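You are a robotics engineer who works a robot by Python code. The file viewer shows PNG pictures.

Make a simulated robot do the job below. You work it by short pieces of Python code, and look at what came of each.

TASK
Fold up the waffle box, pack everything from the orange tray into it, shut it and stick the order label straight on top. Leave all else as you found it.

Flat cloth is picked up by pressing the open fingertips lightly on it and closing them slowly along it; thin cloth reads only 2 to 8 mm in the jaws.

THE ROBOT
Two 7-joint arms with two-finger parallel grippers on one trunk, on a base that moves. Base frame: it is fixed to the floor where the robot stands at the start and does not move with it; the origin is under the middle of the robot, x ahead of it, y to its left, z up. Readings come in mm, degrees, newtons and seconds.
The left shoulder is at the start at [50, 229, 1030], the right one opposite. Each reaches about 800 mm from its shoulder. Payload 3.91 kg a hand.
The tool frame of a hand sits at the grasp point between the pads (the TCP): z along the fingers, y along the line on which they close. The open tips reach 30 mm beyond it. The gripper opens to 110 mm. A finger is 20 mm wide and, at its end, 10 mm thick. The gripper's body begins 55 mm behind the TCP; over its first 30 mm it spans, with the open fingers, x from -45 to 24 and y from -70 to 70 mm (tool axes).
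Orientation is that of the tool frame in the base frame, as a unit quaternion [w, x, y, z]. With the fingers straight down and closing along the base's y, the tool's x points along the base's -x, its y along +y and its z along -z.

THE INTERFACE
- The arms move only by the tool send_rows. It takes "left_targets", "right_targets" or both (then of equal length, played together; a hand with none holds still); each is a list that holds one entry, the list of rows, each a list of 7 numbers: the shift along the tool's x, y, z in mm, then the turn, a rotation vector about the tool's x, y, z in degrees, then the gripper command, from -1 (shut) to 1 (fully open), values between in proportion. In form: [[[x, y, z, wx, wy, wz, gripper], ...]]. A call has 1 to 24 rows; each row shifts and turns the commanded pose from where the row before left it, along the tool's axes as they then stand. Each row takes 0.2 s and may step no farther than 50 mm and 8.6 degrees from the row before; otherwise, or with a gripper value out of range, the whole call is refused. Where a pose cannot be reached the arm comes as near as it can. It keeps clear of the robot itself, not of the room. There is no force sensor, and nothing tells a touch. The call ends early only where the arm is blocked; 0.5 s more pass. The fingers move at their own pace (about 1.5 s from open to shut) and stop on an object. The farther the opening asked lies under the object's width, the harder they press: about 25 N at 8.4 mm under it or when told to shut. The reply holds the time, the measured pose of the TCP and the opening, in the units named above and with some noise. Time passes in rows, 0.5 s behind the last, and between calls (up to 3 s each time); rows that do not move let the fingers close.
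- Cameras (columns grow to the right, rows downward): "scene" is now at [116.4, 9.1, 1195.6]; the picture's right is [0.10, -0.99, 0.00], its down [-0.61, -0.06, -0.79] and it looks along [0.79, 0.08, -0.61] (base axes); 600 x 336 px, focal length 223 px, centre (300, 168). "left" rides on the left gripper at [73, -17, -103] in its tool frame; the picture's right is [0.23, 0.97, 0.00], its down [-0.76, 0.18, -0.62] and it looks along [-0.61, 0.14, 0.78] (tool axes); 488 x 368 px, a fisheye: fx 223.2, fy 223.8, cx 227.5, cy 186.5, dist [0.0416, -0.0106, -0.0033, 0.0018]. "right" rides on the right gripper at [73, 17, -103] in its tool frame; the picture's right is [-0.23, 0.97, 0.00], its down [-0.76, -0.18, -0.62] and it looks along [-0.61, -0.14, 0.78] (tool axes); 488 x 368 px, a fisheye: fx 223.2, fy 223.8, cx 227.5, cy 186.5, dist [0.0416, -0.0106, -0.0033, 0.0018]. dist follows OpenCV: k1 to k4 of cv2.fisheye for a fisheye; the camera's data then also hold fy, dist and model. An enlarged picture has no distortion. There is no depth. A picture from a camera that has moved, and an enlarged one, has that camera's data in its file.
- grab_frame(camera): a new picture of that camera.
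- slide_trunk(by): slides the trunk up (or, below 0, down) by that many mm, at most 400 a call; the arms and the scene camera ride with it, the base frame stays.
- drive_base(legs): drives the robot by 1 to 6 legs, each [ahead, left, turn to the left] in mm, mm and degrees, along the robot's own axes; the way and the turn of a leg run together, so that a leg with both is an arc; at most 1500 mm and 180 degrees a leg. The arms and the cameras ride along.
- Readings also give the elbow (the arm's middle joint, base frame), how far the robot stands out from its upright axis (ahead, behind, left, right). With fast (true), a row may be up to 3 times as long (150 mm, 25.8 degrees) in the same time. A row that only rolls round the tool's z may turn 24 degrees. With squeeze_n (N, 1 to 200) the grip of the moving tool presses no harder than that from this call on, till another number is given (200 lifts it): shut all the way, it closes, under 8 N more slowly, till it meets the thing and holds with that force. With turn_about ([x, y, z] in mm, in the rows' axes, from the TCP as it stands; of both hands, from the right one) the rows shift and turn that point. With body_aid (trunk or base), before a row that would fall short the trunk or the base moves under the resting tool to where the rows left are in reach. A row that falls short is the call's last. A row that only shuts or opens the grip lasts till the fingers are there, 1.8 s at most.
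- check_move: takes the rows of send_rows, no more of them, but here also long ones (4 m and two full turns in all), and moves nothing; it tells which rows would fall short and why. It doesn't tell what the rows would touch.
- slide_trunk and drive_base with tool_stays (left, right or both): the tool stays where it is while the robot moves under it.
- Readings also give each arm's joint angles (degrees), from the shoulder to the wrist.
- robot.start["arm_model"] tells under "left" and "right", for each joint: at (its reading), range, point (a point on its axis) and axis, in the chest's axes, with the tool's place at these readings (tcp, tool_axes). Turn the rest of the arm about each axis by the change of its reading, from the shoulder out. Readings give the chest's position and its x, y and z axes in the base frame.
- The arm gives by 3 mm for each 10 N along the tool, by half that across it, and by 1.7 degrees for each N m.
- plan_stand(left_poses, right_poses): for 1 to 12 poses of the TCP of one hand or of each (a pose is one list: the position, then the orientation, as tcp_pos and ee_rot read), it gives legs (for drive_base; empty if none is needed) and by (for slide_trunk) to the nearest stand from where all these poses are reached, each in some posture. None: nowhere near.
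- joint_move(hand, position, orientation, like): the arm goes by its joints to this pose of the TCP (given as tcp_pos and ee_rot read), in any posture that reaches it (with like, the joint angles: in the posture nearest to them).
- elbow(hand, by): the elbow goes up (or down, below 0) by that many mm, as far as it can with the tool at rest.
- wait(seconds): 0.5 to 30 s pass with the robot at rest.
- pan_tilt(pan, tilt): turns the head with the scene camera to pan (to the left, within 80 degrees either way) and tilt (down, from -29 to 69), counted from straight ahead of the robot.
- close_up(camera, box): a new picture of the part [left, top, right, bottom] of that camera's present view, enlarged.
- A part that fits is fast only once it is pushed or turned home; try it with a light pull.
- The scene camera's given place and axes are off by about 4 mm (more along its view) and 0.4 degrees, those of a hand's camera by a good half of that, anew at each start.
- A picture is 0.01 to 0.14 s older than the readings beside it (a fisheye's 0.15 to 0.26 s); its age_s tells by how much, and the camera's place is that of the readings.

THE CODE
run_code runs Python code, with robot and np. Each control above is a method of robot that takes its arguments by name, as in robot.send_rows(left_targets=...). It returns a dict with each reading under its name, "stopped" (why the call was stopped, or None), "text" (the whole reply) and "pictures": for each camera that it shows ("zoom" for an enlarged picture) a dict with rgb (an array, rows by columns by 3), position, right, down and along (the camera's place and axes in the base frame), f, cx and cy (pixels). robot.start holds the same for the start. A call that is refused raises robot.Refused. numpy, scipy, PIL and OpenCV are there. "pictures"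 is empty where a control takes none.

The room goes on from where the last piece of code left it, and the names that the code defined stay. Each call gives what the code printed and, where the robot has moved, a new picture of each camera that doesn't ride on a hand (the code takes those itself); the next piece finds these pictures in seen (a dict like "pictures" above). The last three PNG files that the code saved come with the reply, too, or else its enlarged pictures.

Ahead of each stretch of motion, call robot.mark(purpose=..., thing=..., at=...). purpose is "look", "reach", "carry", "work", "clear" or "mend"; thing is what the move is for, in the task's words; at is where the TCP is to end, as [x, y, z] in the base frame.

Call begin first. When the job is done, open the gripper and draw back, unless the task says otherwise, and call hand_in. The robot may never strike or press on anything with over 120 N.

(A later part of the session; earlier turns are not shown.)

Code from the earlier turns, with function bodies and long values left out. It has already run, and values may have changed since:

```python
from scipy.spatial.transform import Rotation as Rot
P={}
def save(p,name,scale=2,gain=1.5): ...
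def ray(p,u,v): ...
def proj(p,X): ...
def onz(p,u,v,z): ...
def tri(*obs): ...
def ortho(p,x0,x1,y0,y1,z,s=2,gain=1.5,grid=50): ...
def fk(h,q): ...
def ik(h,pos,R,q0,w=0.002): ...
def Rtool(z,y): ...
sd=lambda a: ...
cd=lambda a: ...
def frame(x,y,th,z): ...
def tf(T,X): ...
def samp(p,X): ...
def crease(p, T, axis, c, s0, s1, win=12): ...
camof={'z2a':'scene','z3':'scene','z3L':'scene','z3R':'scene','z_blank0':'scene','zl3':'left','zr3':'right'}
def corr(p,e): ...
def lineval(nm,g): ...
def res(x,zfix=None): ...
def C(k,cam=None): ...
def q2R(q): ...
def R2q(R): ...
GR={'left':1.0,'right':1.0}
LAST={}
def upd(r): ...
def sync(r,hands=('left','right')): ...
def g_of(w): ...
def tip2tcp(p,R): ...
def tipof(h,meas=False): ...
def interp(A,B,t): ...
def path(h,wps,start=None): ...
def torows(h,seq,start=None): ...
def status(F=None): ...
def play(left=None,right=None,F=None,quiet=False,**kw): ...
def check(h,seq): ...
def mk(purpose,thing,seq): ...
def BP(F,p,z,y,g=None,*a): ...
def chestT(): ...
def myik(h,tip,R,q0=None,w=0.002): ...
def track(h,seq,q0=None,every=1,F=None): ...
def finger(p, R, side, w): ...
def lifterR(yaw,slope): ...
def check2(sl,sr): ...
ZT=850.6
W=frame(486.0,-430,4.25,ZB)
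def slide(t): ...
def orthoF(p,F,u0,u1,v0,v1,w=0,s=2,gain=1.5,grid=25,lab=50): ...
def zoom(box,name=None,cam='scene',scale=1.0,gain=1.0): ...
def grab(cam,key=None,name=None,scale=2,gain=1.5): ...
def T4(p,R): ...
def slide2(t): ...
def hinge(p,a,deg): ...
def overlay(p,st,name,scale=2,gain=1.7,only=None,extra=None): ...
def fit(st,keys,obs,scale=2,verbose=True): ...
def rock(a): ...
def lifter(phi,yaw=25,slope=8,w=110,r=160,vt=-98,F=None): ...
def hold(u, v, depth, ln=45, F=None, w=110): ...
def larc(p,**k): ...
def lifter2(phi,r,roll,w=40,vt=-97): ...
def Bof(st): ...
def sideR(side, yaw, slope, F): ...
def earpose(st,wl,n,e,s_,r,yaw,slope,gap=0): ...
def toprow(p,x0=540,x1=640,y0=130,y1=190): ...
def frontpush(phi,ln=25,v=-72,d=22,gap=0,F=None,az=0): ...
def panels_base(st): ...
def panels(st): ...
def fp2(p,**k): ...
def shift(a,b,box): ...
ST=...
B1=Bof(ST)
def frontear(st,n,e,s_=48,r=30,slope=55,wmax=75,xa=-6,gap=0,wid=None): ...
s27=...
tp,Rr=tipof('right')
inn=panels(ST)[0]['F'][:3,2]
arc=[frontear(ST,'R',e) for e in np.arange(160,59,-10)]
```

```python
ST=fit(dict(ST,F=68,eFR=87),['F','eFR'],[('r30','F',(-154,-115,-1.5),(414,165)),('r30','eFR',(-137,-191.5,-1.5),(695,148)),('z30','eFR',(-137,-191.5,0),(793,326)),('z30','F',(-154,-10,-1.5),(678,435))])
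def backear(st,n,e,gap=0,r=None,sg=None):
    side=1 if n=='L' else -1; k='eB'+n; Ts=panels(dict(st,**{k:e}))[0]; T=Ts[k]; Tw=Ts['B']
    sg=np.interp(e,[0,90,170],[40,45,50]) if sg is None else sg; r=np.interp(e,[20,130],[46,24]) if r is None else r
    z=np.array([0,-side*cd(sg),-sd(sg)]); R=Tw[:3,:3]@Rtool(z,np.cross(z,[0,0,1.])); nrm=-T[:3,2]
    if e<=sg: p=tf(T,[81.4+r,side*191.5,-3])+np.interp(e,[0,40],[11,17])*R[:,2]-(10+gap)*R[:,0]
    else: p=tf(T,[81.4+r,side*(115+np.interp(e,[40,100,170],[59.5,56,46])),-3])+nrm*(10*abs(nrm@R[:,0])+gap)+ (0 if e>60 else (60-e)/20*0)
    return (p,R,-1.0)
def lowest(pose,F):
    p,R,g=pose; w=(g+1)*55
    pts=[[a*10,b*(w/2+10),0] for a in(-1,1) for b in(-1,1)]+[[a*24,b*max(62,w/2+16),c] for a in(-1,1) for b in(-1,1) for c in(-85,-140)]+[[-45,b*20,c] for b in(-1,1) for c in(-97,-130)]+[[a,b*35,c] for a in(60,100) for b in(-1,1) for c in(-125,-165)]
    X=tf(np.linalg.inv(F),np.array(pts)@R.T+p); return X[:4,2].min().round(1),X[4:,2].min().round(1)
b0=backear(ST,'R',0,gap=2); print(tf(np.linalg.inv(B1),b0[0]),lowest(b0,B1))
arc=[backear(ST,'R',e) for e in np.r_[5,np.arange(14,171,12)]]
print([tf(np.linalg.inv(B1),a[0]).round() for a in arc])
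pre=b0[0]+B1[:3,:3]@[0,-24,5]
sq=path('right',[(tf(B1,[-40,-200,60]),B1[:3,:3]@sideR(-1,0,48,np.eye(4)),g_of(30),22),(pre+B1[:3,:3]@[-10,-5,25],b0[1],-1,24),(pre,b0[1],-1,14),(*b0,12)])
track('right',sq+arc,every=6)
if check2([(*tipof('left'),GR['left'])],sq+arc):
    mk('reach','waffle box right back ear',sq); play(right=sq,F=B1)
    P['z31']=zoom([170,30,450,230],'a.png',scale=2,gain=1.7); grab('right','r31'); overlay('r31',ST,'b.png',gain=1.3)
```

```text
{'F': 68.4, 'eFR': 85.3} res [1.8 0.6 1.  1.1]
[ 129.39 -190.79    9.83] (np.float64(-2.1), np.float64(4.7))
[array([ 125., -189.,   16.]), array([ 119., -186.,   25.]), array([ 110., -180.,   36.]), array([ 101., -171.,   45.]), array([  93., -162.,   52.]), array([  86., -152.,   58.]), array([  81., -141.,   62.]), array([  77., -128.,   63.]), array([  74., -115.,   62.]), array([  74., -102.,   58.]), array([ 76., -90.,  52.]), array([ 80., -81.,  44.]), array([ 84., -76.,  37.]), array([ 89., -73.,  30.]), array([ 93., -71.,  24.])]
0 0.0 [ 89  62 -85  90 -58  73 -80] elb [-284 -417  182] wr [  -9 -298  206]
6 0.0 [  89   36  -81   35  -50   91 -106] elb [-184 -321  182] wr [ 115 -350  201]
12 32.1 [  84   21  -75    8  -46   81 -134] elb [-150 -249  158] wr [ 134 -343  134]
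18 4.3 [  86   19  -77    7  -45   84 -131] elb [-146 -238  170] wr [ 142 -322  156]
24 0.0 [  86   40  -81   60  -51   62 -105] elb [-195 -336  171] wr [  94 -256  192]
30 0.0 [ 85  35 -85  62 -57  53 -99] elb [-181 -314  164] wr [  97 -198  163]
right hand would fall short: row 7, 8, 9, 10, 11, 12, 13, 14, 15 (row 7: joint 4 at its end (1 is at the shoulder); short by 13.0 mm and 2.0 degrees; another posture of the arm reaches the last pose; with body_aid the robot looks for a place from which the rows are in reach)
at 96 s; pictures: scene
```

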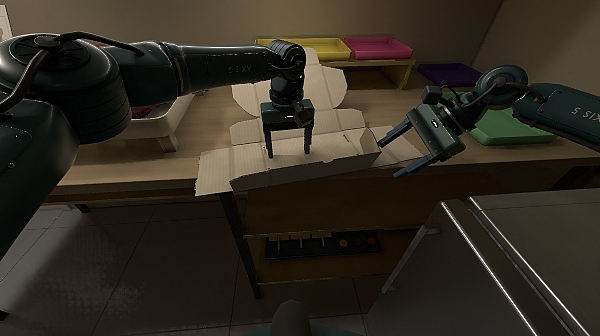

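```python
def backear(st,n,e,gap=0,yaw=None,roll=None):
    side=1 if n=='L' else -1; k='eB'+n; Ts=panels(dict(st,**{k:e}))[0]; T=Ts[k]; Tw=Ts['B']; B=Ts['base']
    sg=np.interp(e,[0,90,170],[40,45,50]); r=np.interp(e,[20,130],[47,24])
    yaw=np.interp(e,[30,120],[24,5]) if yaw is None else yaw
    z=np.array([0,-side*cd(sg),-sd(sg)]); R=Rot.from_euler('z',side*yaw,degrees=True).as_matrix()@Tw[:3,:3]@Rtool(z,np.cross(z,[0,0,1.])); nrm=-T[:3,2]
    if e<=sg:
        ed=T[:3,0]; m=np.cross(R[:,2],ed); m/=np.linalg.norm(m); m*=np.sign(m@R[:,0])
        p=tf(T,[81.4+r,side*191.5,-3])+np.interp(e,[0,40],[9,17])*R[:,2]-m*(10*(abs(m@R[:,0])+abs(m@R[:,1]))+gap)
    else: p=tf(T,[81.4+r,side*(115+np.interp(e,[40,100,170],[59.5,56,46])),-3])+nrm*(10*abs(nrm@R[:,0])+10*abs(nrm@R[:,1])+gap)
    return (p,R,-1.0)
b0=backear(ST,'R',0,gap=0.5); print(tf(np.linalg.inv(B1),b0[0]),lowest(b0,B1),np.linalg.inv(B1)[:3,:3]@b0[1])
arc=[backear(ST,'R',e) for e in np.r_[5,np.arange(14,171,12)]]
print([tf(np.linalg.inv(B1),a[0]).round() for a in arc])
pre=b0[0]+B1[:3,:3]@[0,-24,5]
sq=path('right',[(tf(B1,[-40,-200,60]),B1[:3,:3]@sideR(-1,10,48,np.eye(4)),g_of(30),22),(pre+B1[:3,:3]@[-10,-5,25],b0[1],-1,24),(pre,b0[1],-1,14),(*b0,12)])
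track('right',sq+arc,every=6); check('right',sq+arc)
```

```text
[ 130.89 -196.99   13.09] (np.float64(1.1), np.float64(8.0)) [[-0.13  0.75  0.64]
 [ 0.76 -0.34  0.55]
 [ 0.63  0.56 -0.53]]
[array([ 128., -196.,   18.]), array([ 122., -193.,   27.]), array([ 114., -187.,   38.]), array([ 105., -177.,   46.]), array([  94., -163.,   52.]), array([  87., -154.,   57.]), array([  82., -143.,   61.]), array([  77., -130.,   63.]), array([  75., -117.,   63.]), array([  74., -103.,   59.]), array([ 76., -91.,  52.]), array([ 79., -82.,  44.]), array([ 84., -76.,  37.]), array([ 89., -72.,  30.]), array([ 93., -71.,  24.])]
0 0.0 [ 89  63 -85  92 -59  71 -78] elb [-289 -420  182] wr [ -15 -297  205]
6 0.0 [ 88  49 -82  59 -54  72 -85] elb [-226 -372  180] wr [  72 -340  205]
12 0.0 [  80   37  -75   42  -52   54 -106] elb [-191 -326  142] wr [ 110 -328  135]
18 0.0 [ 82  43 -80  60 -57  47 -92] elb [-209 -352  154] wr [  86 -293  158]
24 0.0 [ 86  44 -81  71 -59  52 -90] elb [-211 -356  170] wr [  67 -245  192]
30 0.0 [ 85  37 -85  68 -63  49 -90] elb [-187 -323  162] wr [  83 -191  163]
right every row is in reach
at 96 s; pictures: scene
```

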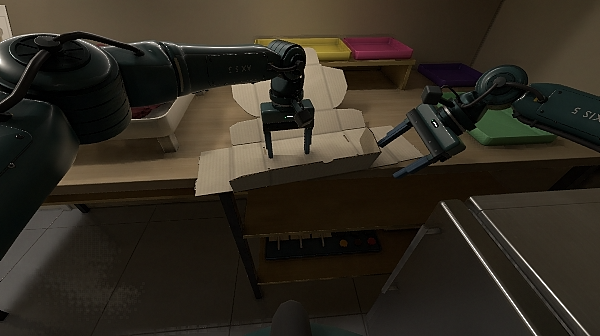

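```python
mk('reach','waffle box right back ear',sq); play(right=sq,F=B1)
P['z31']=zoom([310,90,430,170],'a.png',scale=2,gain=1.7); grab('right','r31'); overlay('r31',ST,'b.png',gain=1.3)
```

```text
left tip [12.8 55.  -1.1] meas-cmd [ 0.7 -2.   9.4] rot [-0.2 -0.4  0.4] w 79.6 q [ 104    0 -110   54  -67   82 -123] elb [ 328 -154 1103]
right tip [ 132.7 -196.8   12.6] meas-cmd [ 1.8  0.2 -0.4] rot [-0.1  0.1 -0.3] w 0.0 q [  80   38  -79   48  -52   49 -102] elb [ 322 -775  995]
at 100 s; pictures: scene, a.png, b.png
```

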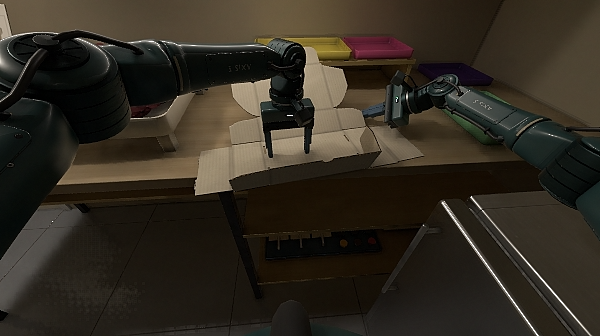

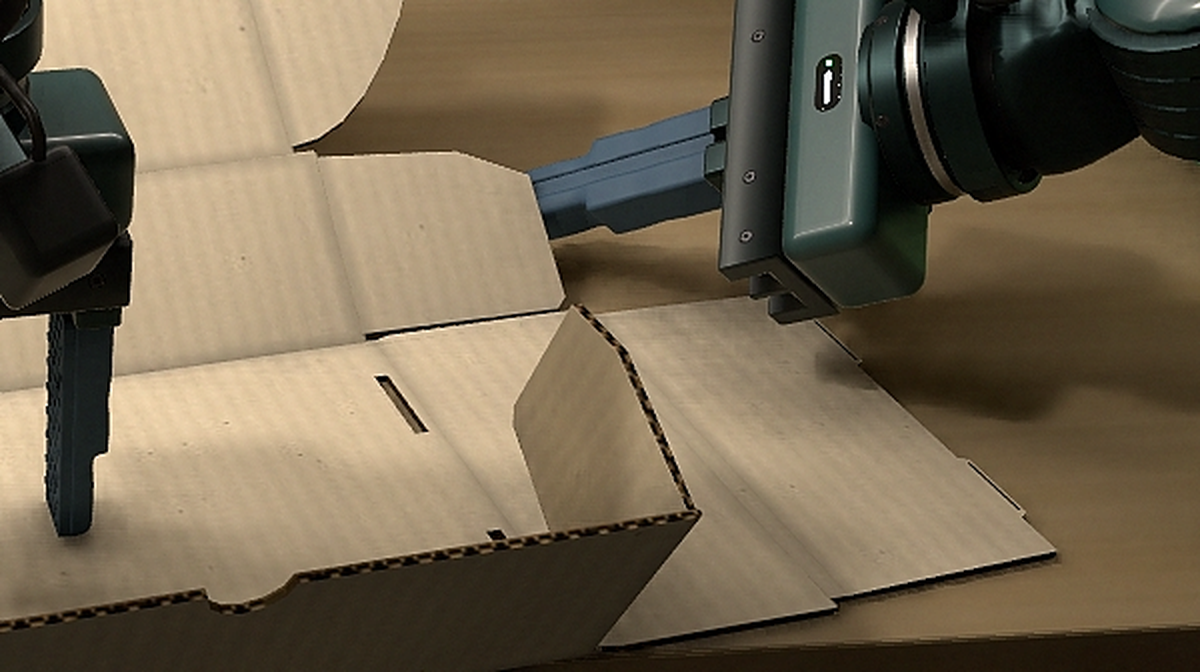

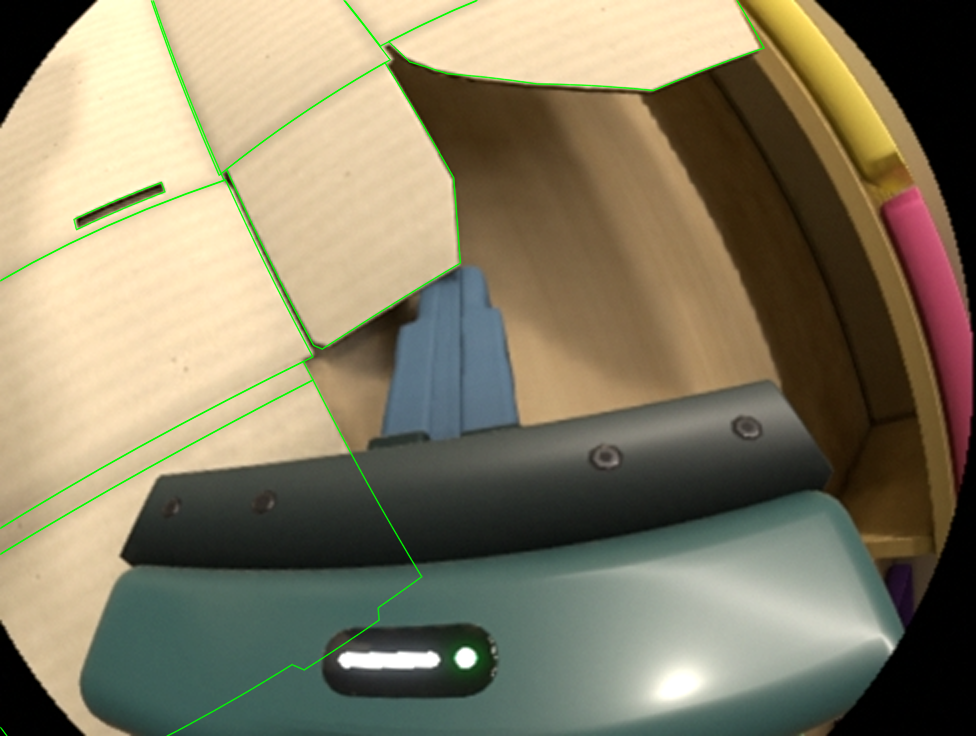

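```python
es=np.r_[5,np.arange(14,171,12)]
arc=[backear(ST,'R',e) for e in es]
arc=[(a[0]+B1[:3,:3]@np.array([-7,5,-1])*np.interp(e,[0,14,50,90],[0.4,1,1,0]),a[1],a[2]) for a,e in zip(arc,es)]
mk('work','waffle box right back ear',arc); play(right=arc,F=B1)
P['z32']=zoom([260,40,430,170],'a.png',scale=2,gain=1.7); grab('right','r32'); overlay('r32',dict(ST,eBR=170),'b.png',gain=1.3); grab('left','l32','c.png',gain=1)
```

```text
left tip [12.8 55.  -1.1] meas-cmd [ 0.7 -2.   9.4] rot [-0.2 -0.4  0.4] w 79.6 q [ 104    0 -110   54  -67   82 -123] elb [ 328 -154 1103]
right tip [ 96.2 -68.5  23.4] meas-cmd [ 2.9  2.3 -0.3] rot [-0.   0.1  0.1] w 0.0 q [ 86  36 -86  67 -62  49 -90] elb [ 326 -765 1015]
at 103 s; pictures: scene, a.png, b.png, c.png
```

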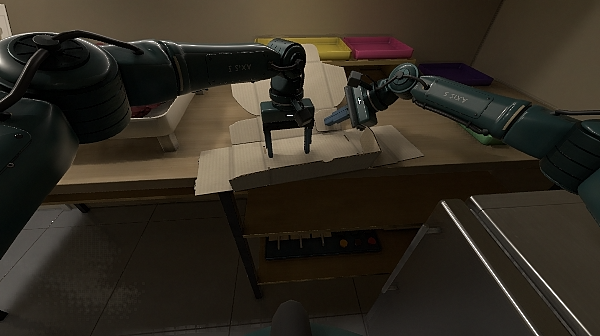

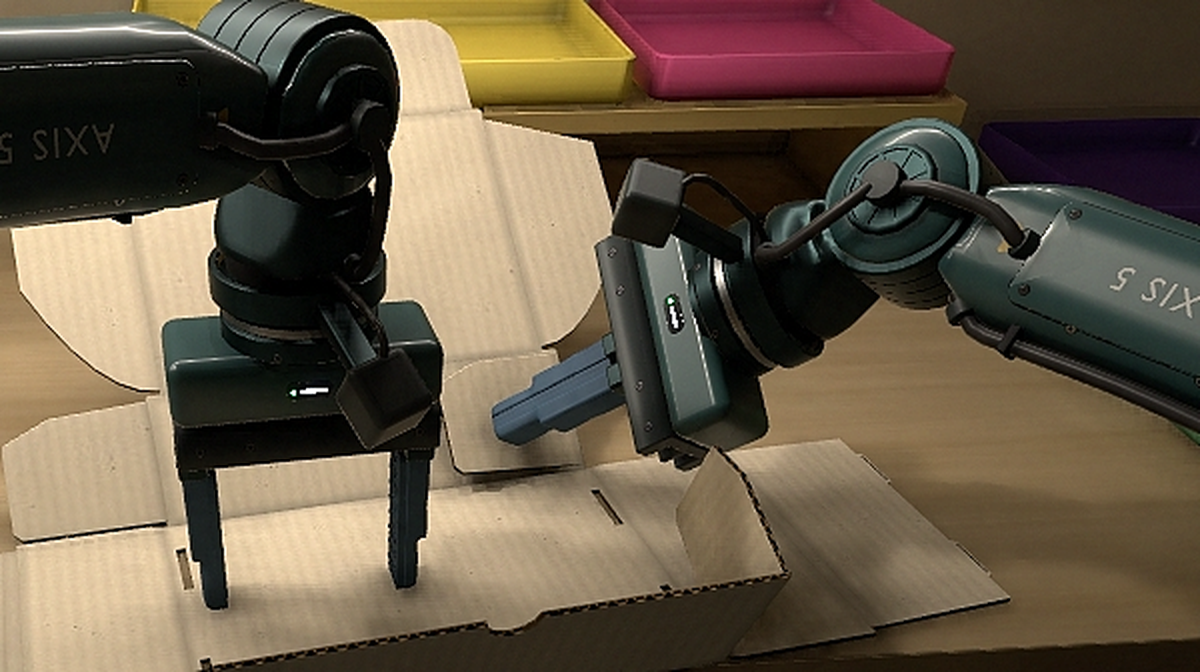

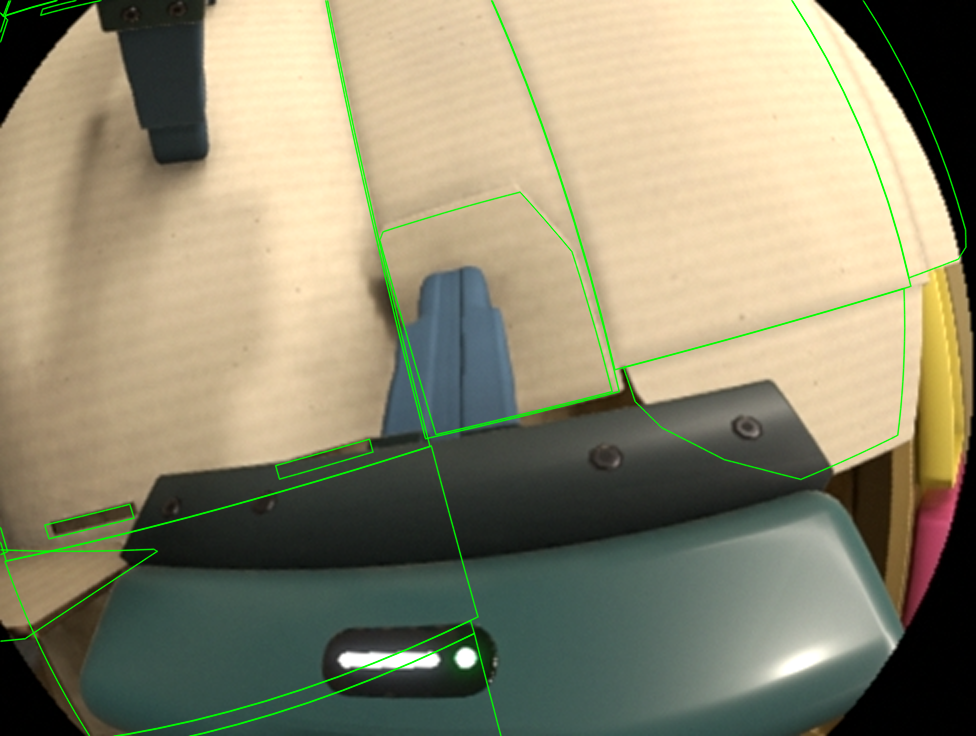

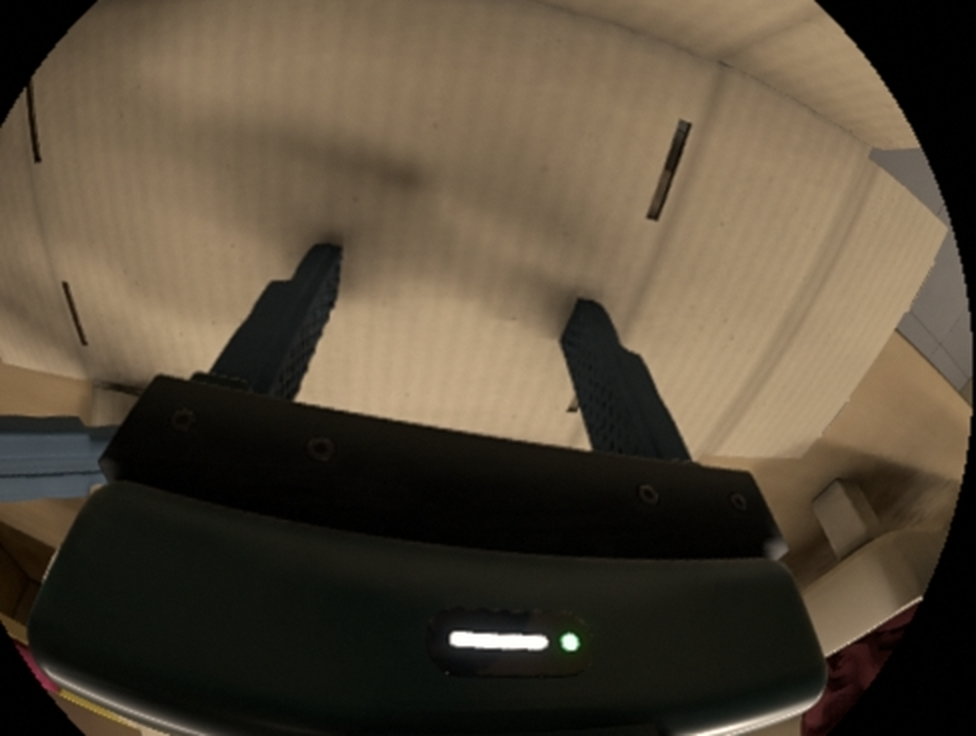

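```python
arc=[backear(ST,'R',e) for e in np.r_[174,177,177,np.arange(165,59,-15)]]
mk('work','waffle box right back ear',arc); play(right=arc,F=B1)
P['z33']=zoom([260,40,430,170],'a.png',scale=2,gain=1.7); grab('right','r33'); overlay('r33',dict(ST,eBR=88),'b.png',gain=1.3)
```

```text
left tip [12.9 55.1 -1.1] meas-cmd [ 0.7 -1.9  9.4] rot [-0.2 -0.4  0.4] w 79.6 q [ 104    0 -110   54  -67   82 -123] elb [ 329 -152 1106]
right tip [  89.9 -156.6   57.7] meas-cmd [ 1.5 -1.   1.2] rot [0.1 0.1 0.1] w 0.0 q [ 87  46 -84  68 -57  48 -90] elb [ 297 -804 1020]
at 106 s; pictures: scene, a.png, b.png
```

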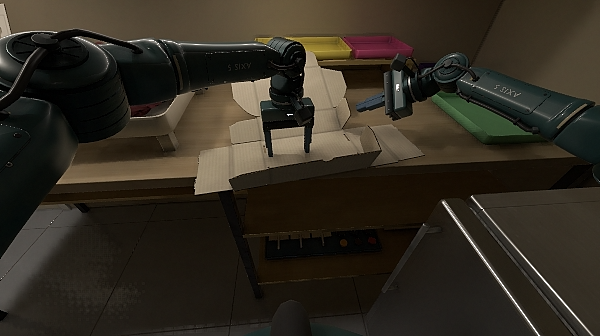

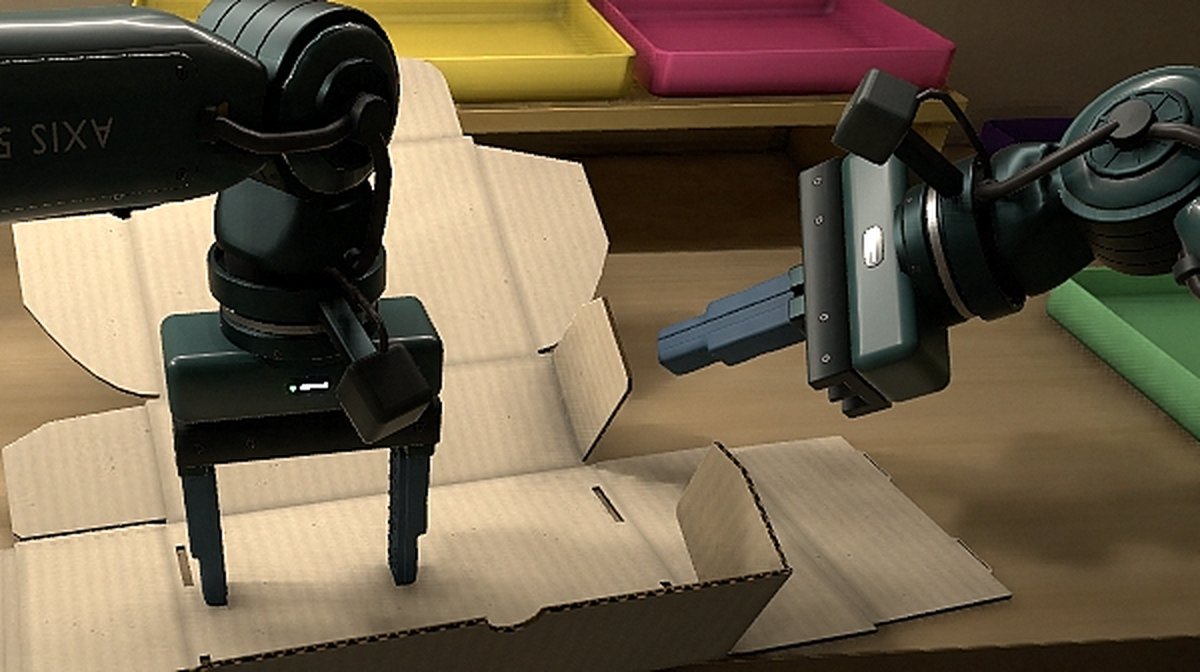

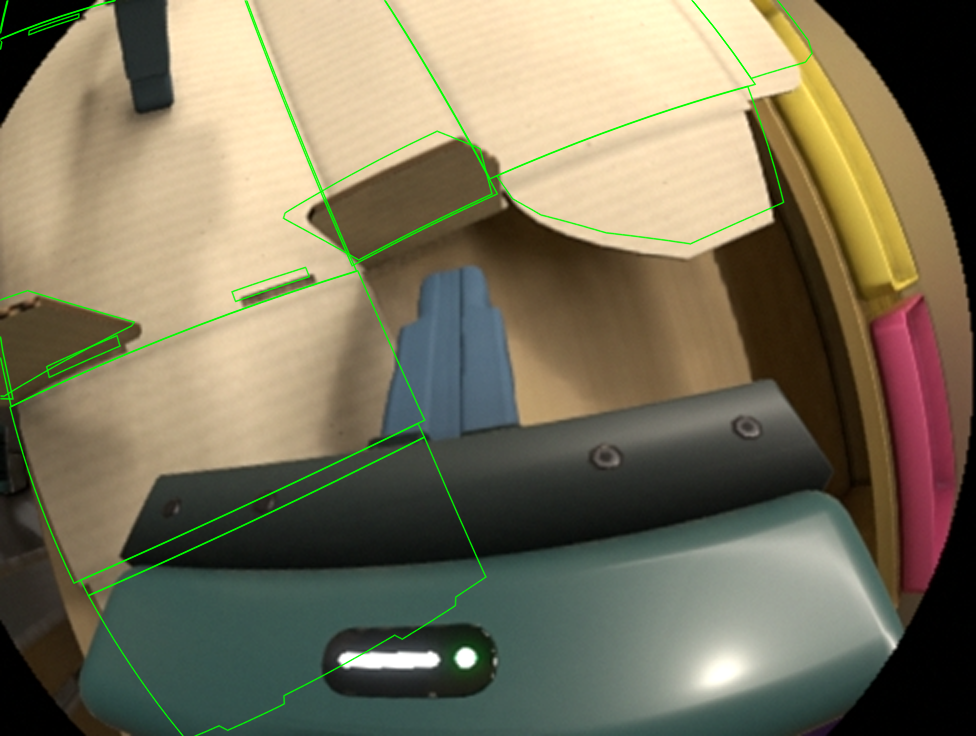

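```python
grab('right','r34'); P['z34']=zoom([0,40,200,200],'b.png',scale=2,gain=1.7)
ST=fit(dict(ST,eBR=88),['B','lid','eBR'],[('z33','eBR',(137,-191.5,-1.5),(602,298)),('z33','eBR',(86,-190.5,-1.5),(630,386)),('z33','lid',(313,-107),(471,137)),('z33','fR',(287,-170.5),(581,163)),('z33','lid',(157,-107),(539,350)),('z33','eBL',(137,191.5),(1,448))])
overlay('r34',ST,'a.png',gain=1.3)
camof.update(s3='scene',l3='left',r3='right',s2='scene',s0='scene')
Wi=np.linalg.inv(W)
X,e=tri((C('s3'),290/2,272/2),(C('l3'),452/2,152/2),(C('s0'),361,140)); print('rim near corner',tf(Wi,X),e)
for nm,uv in(('rim far right',(388,137)),('rim right mid',(345,195))): print(nm,tf(Wi,onz(C('s3'),uv[0]/2,uv[1]/2,X[2])))
X,e=tri((C('s3'),325/2,215/2),(C('l3'),448/2,340/2)); print('red cloth right tip',tf(Wi,X),e)
print('leg',tf(Wi,onz(C('s3'),322/2,343/2,ZT)))
```

```text
{'B': 30.4, 'lid': -1.5, 'eBR': 90.1} res [0.4 0.6 1.3 0.3 1.  1.6]
rim near corner [ 96.93 345.54  98.08] [1.8, 2.6, 3.2]
rim far right [494.94 359.08  98.08]
rim right mid [272.68 351.75  98.08]
red cloth right tip [260.27 378.    78.82] [1.2, 1.2]
leg [108.12 358.29  -3.  ]
at 106 s; pictures: b.png, a.png
```

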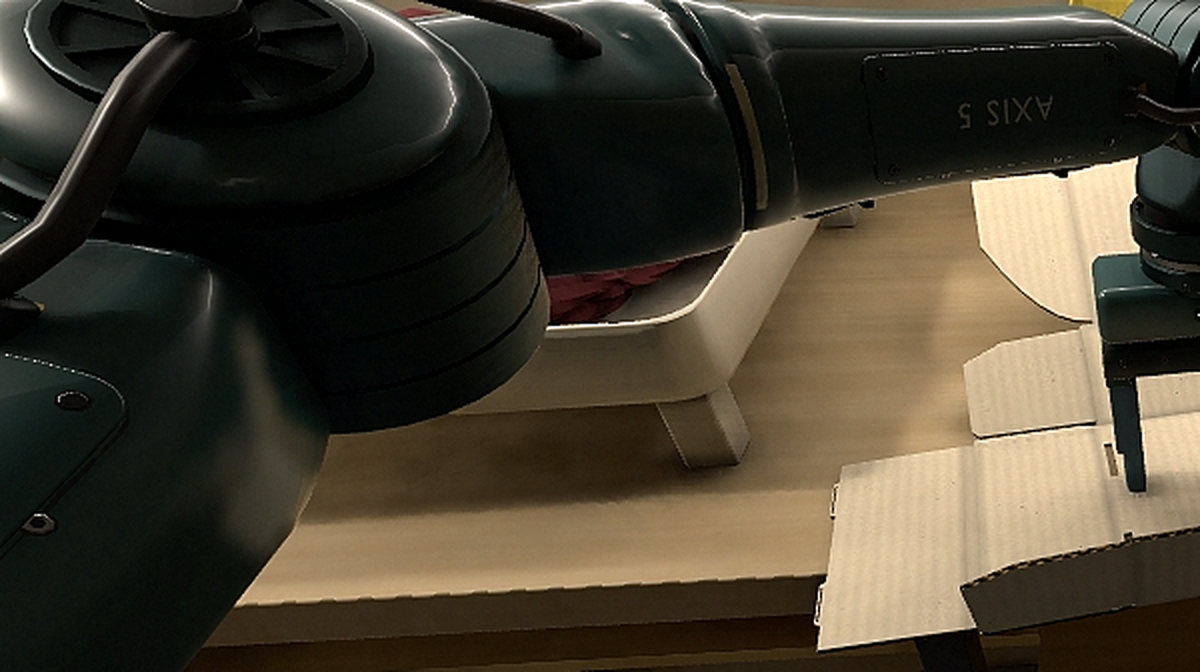

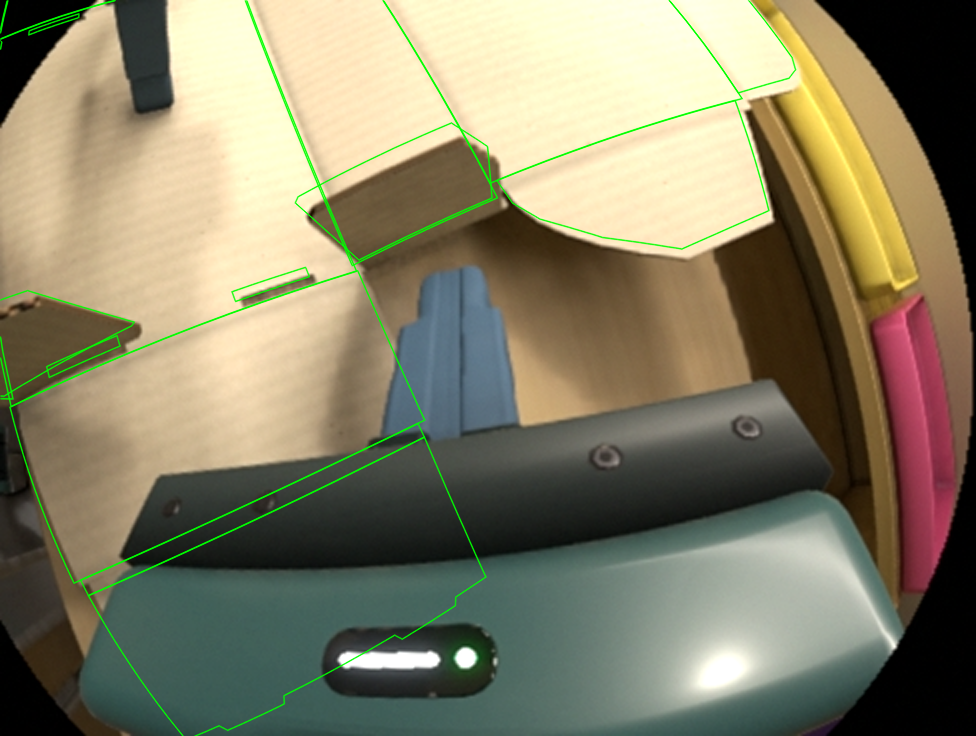

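```python
grab('left','l34'); overlay('l34',ST,'a.png',gain=1); P['z35']=zoom([170,30,450,230]); overlay('z35',ST,'b.png')
print(shift(P['l32'],P['l34'],(640,120,700,230)),shift(P['l32'],P['l34'],(40,270,100,350)))
for k in('r33','r34'): print(P[k]['position'],P[k]['along'],P[k]['age_s'])
tp,Rr=tipof('right',True); print(tip2tcp(tp,Rr)+Rr@[73,17,-103])
```

```text
(np.float64(0.0), np.float64(0.0)) (np.float64(0.0), np.float64(0.0))
[ 602.3 -586.7 1040. ] [ 0.44  0.12 -0.89] 0.198
[ 602.3 -586.7 1040. ] [ 0.44  0.12 -0.89] 0.198
[ 602.91 -586.51 1040.08]
at 106 s; pictures: a.png, b.png
```

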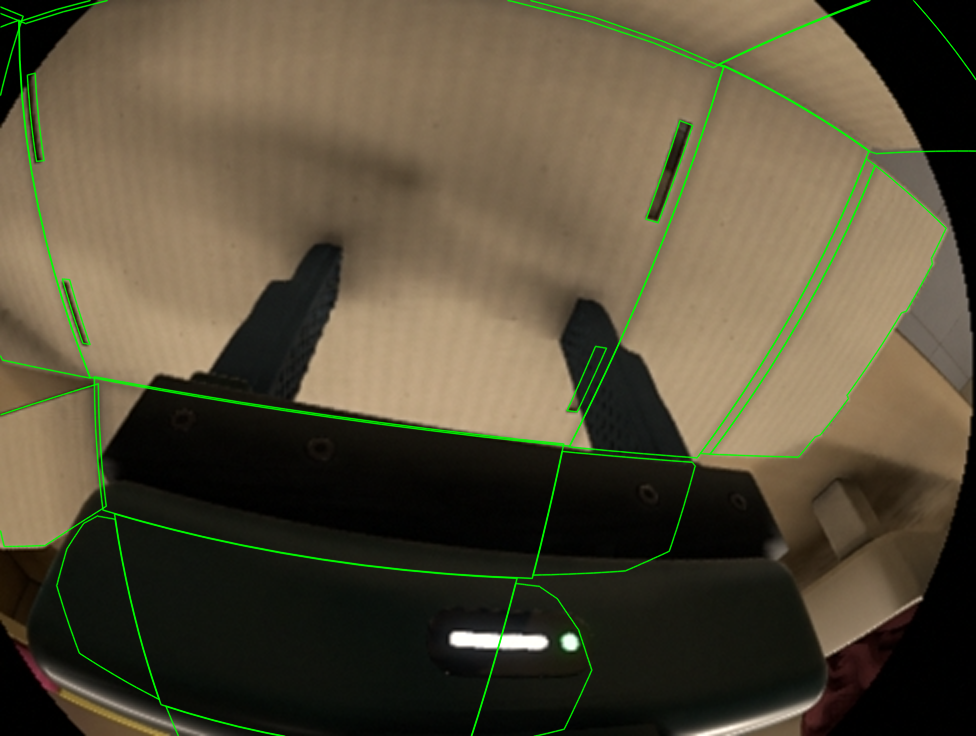

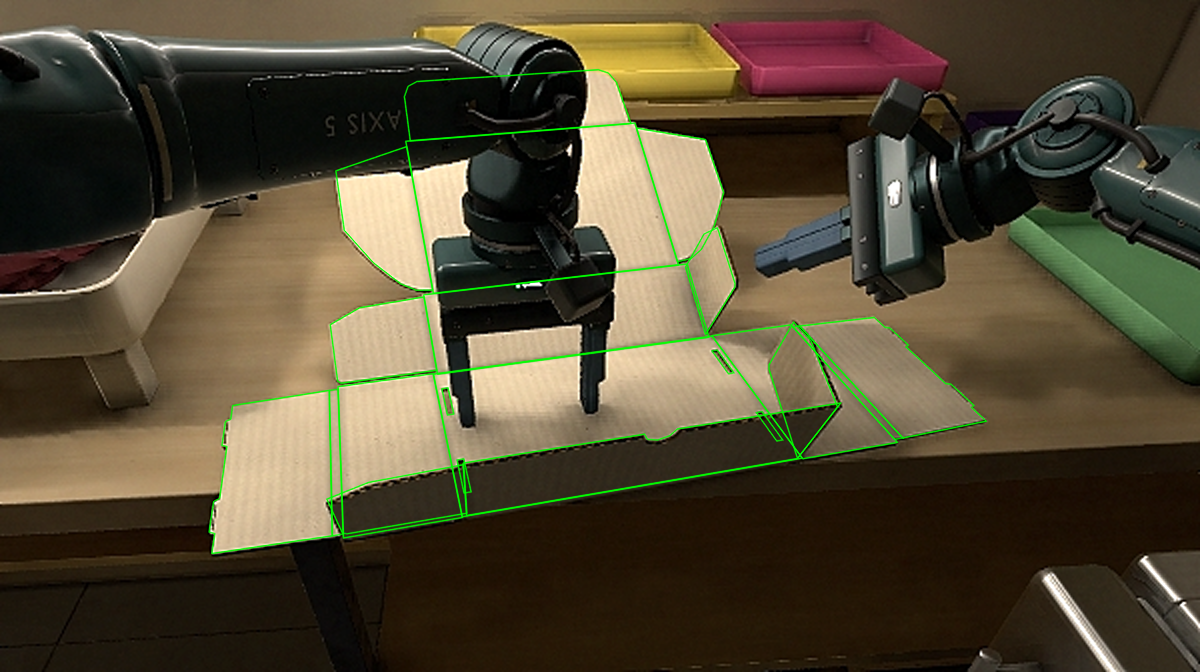

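```python
Rp=sideR(-1,0,60,B1)
sq=path('right',[(tf(B1,[30,-160,108]),sideR(-1,5,52,B1),g_of(35),26),(tf(B1,[-60,-100,112]),Rp,g_of(62),30),(tf(B1,[-95,-62,90]),Rp,g_of(62),24),(tf(B1,[-95,-52,55]),Rp,g_of(62),18),(tf(B1,[-95,-52,27]),Rp,g_of(62),10)])
sq+=[sq[-1]]
if check2([(*tipof('left'),GR['left'])],sq):
    mk('reach','waffle box front wall',sq); play(right=sq,F=B1)
    grab('right','r36'); overlay('r36',ST,'a.png',gain=1.3); P['z36']=zoom([260,70,430,200],'b.png',scale=2,gain=1.7)
```

```text
every row is in reach
left tip [13.9 54.1 -0.8] meas-cmd [ 1.8 -2.9  9.7] rot [-0.1 -0.3  0.4] w 79.6 q [ 104    0 -110   54  -67   82 -123] elb [ 327 -152 1101]
right tip [-93.9 -51.4  27.1] meas-cmd [1.1 0.6 0.1] rot [0.3 0.  0.1] w 61.9 q [ 98  47 -95  95 -60  73 -57] elb [ 288 -812 1062]
at 110 s; pictures: scene, a.png, b.png
```

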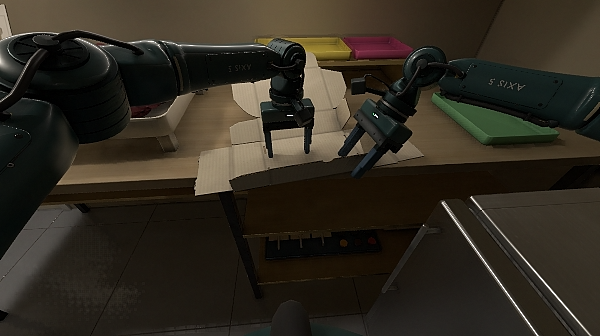

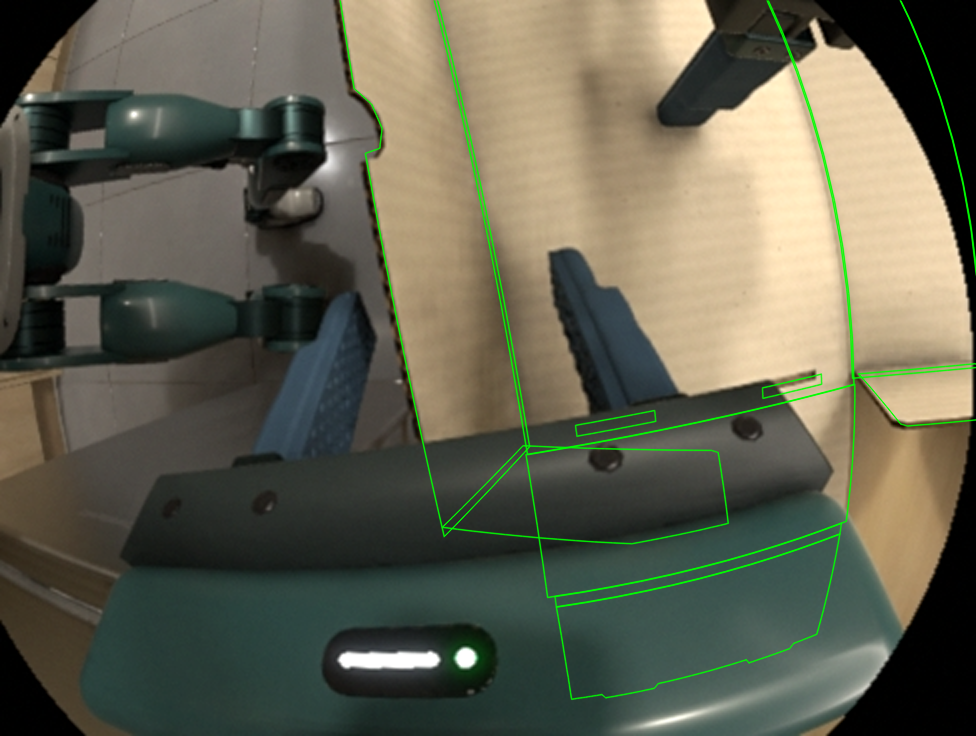

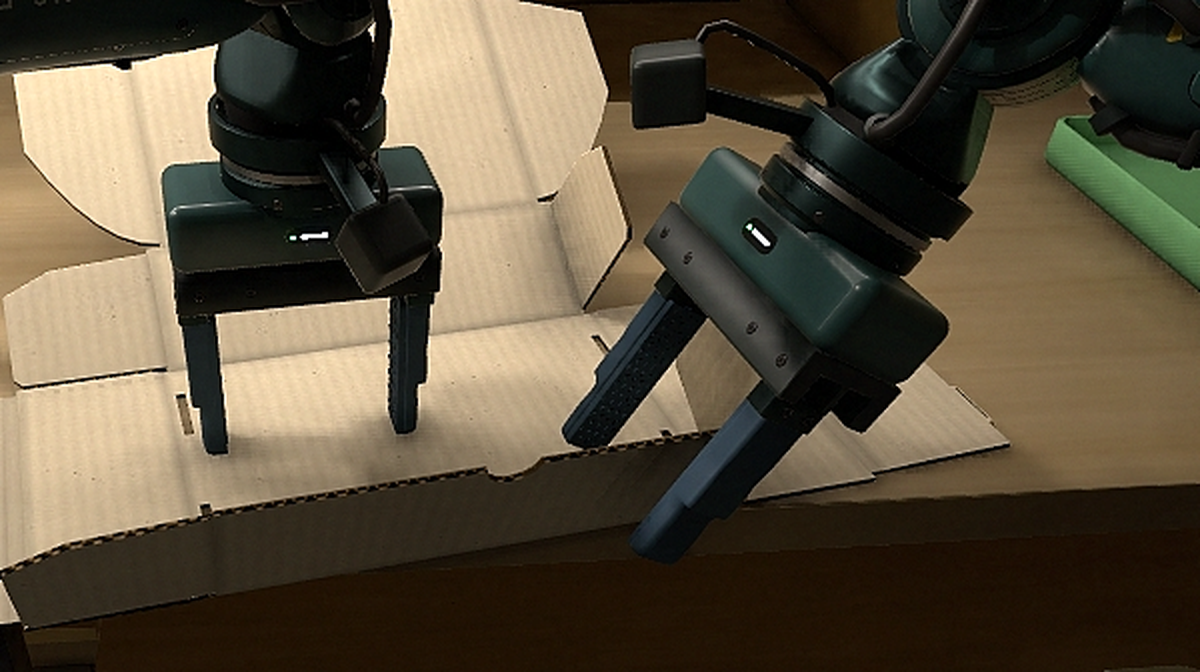

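```python
sq=[(tf(B1,[u,-52,27]),Rp,g_of(w)) for u,w in((-92,48),(-88.5,34),(-85,20),(-82.6,8),(-82.6,0),(-82.6,0),(-82.6,0))]
mk('work','waffle box front wall',sq); play(right=sq,F=B1)
grab('right','r37'); overlay('r37',dict(ST,F=90),'a.png',gain=1.3); grab('left','l37'); overlay('l37',dict(ST,F=90),'b.png',gain=1)
```

```text
left tip [13.9 54.  -0.8] meas-cmd [ 1.8 -3.   9.7] rot [-0.2 -0.4  0.4] w 79.6 q [ 104    0 -110   54  -67   82 -123] elb [ 327 -152 1101]
right tip [-82.1 -51.8  27.2] meas-cmd [0.5 0.2 0.2] rot [-0.3  0.   0.1] w 2.6 q [ 98  45 -94  91 -60  74 -58] elb [ 299 -806 1063]
at 112 s; pictures: scene, a.png, b.png
```

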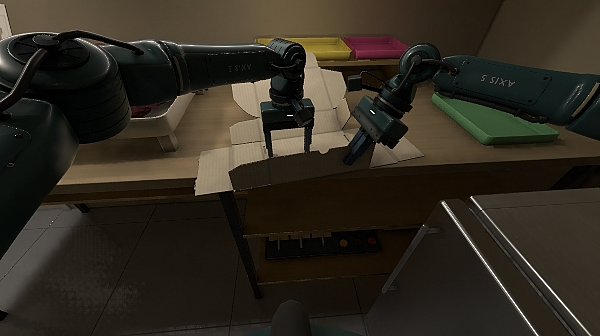

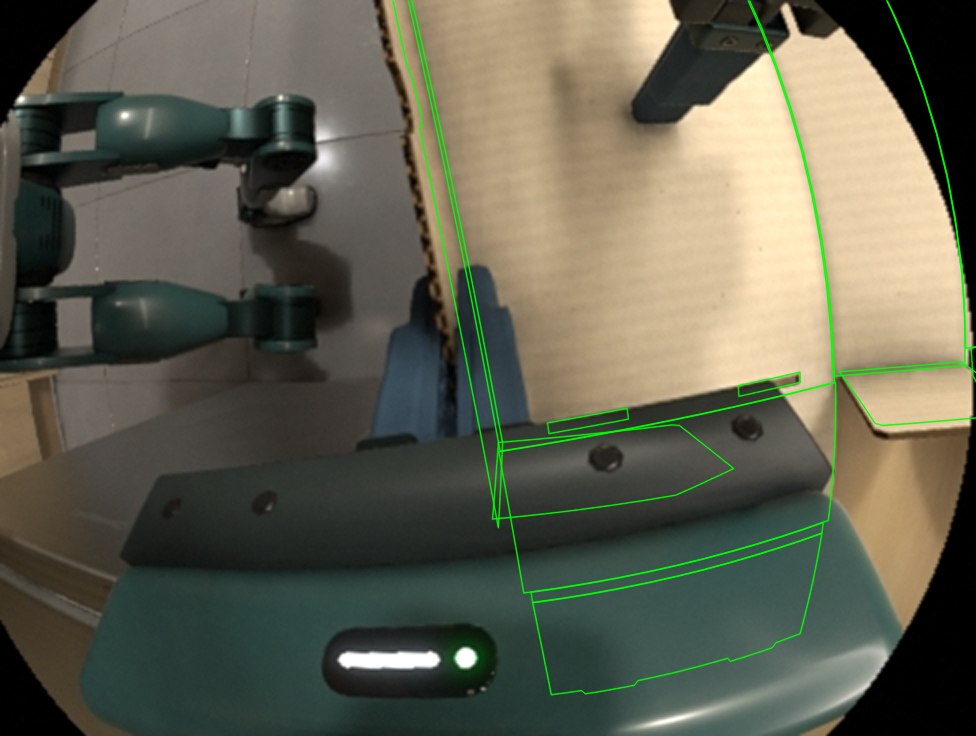

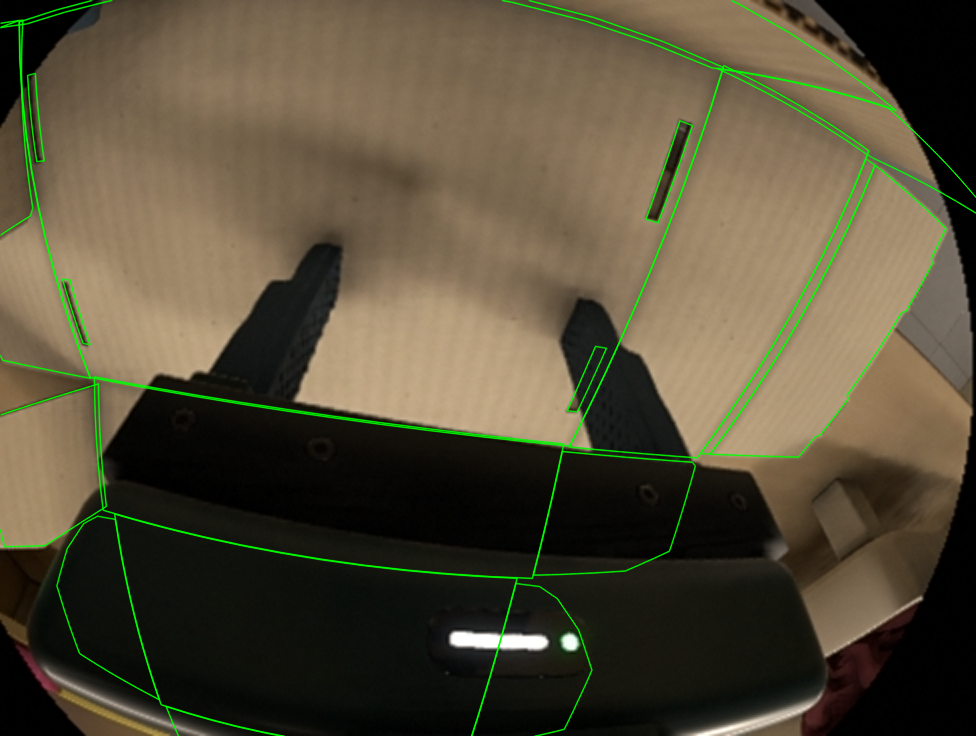

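```python
ST.update(F=90)
relR=np.linalg.inv(B1)@T4(*tipof('right'))
S0=dict(ST); ST2=dict(ST,u=50,v=-35,th=0); B2=Bof(ST2)
def mv(t):
    t=t*t*(3-2*t); T=W@frame(*[S0[k]+(ST2[k]-S0[k])*t for k in('u','v','th')],0.5*np.sin(np.pi*t)+0.3*t)@relR; return (T[:3,3],T[:3,:3],-1.0)
tp,Rr=tipof('left')
e0=earpose(ST2,'F','L',0,52,32,0,55,gap=14)
sl=path('left',[(tp+[0,0,16],Rr,None,8),(tf(B1,[5,70,105]),Rr,g_of(40),26),(tf(B2,[-75,175,115]),sideR(1,25,68,B2),-1,22),(tf(B2,[-118,180,75]),e0[1],-1,20),(*e0,14)])
sl+=[sl[-1]]
sr=[(*tipof('right'),-1.0)]*5+[mv(t) for t in np.linspace(0,1,11)[1:]]
arc=[earpose(ST2,'F','L',e,np.interp(e,[0,100,167],[52,52,46]),32,0,55) for e in np.r_[0:161:12.3,167]]
print(len(sl)); track('left',sl+arc,every=6)
if check2(sl+arc,sr):
    mk('reach','waffle box left front ear',sl); play(sl,sr,F=B2)
    P['z38']=zoom([170,30,450,230]); overlay('z38',ST2,'a.png'); grab('left','l38'); overlay('l38',ST2,'b.png',gain=1); grab('right','r38'); overlay('r38',ST2,'c.png',gain=1.3)
```

```text
29
0 0.0 [ 104    1 -110   55  -67   82 -124] elb [-137  289  249] wr [ 66  70 217]
6 0.0 [ 114    4 -106   56  -61   92 -117] elb [-154  308  302] wr [ 54  92 326]
12 0.0 [ 119   19 -109   77  -53   79  -68] elb [-175  388  322] wr [ 18 158 325]
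18 0.0 [ 130   31 -118   99  -52   62  -17] elb [-223  451  350] wr [-47 209 320]
24 0.0 [ 119   46 -114  110  -51   52  -40] elb [-233  514  283] wr [-65 268 244]
30 0.0 [ 113   41 -114  103  -51   50  -44] elb [-210  496  268] wr [-33 260 211]
36 0.0 [ 108   30 -111   87  -48   53  -48] elb [-173  445  260] wr [ 20 220 211]
42 0.0 [ 110   24 -112   90  -49   48  -40] elb [-163  414  272] wr [ -2 167 211]
43 0.0 [ 110   24 -112   91  -49   47  -39] elb [-164  414  274] wr [ -8 164 211]
every row is in reach
left tip [-105.3  165.4   29. ] meas-cmd [ 1.6 -1.6 -1.5] rot [-0.   0.1  0.2] w 0.0 q [ 114   43 -114  109  -54   48  -39] elb [ 236   60 1125]
right tip [-79.5 -52.   28.9] meas-cmd [3.1 0.  1.6] rot [-0.2 -0.1  0.1] w 2.6 q [ 99  56 -95 102 -63  70 -48] elb [ 262 -845 1063]
at 119 s; pictures: scene, a.png, b.png, c.png
```

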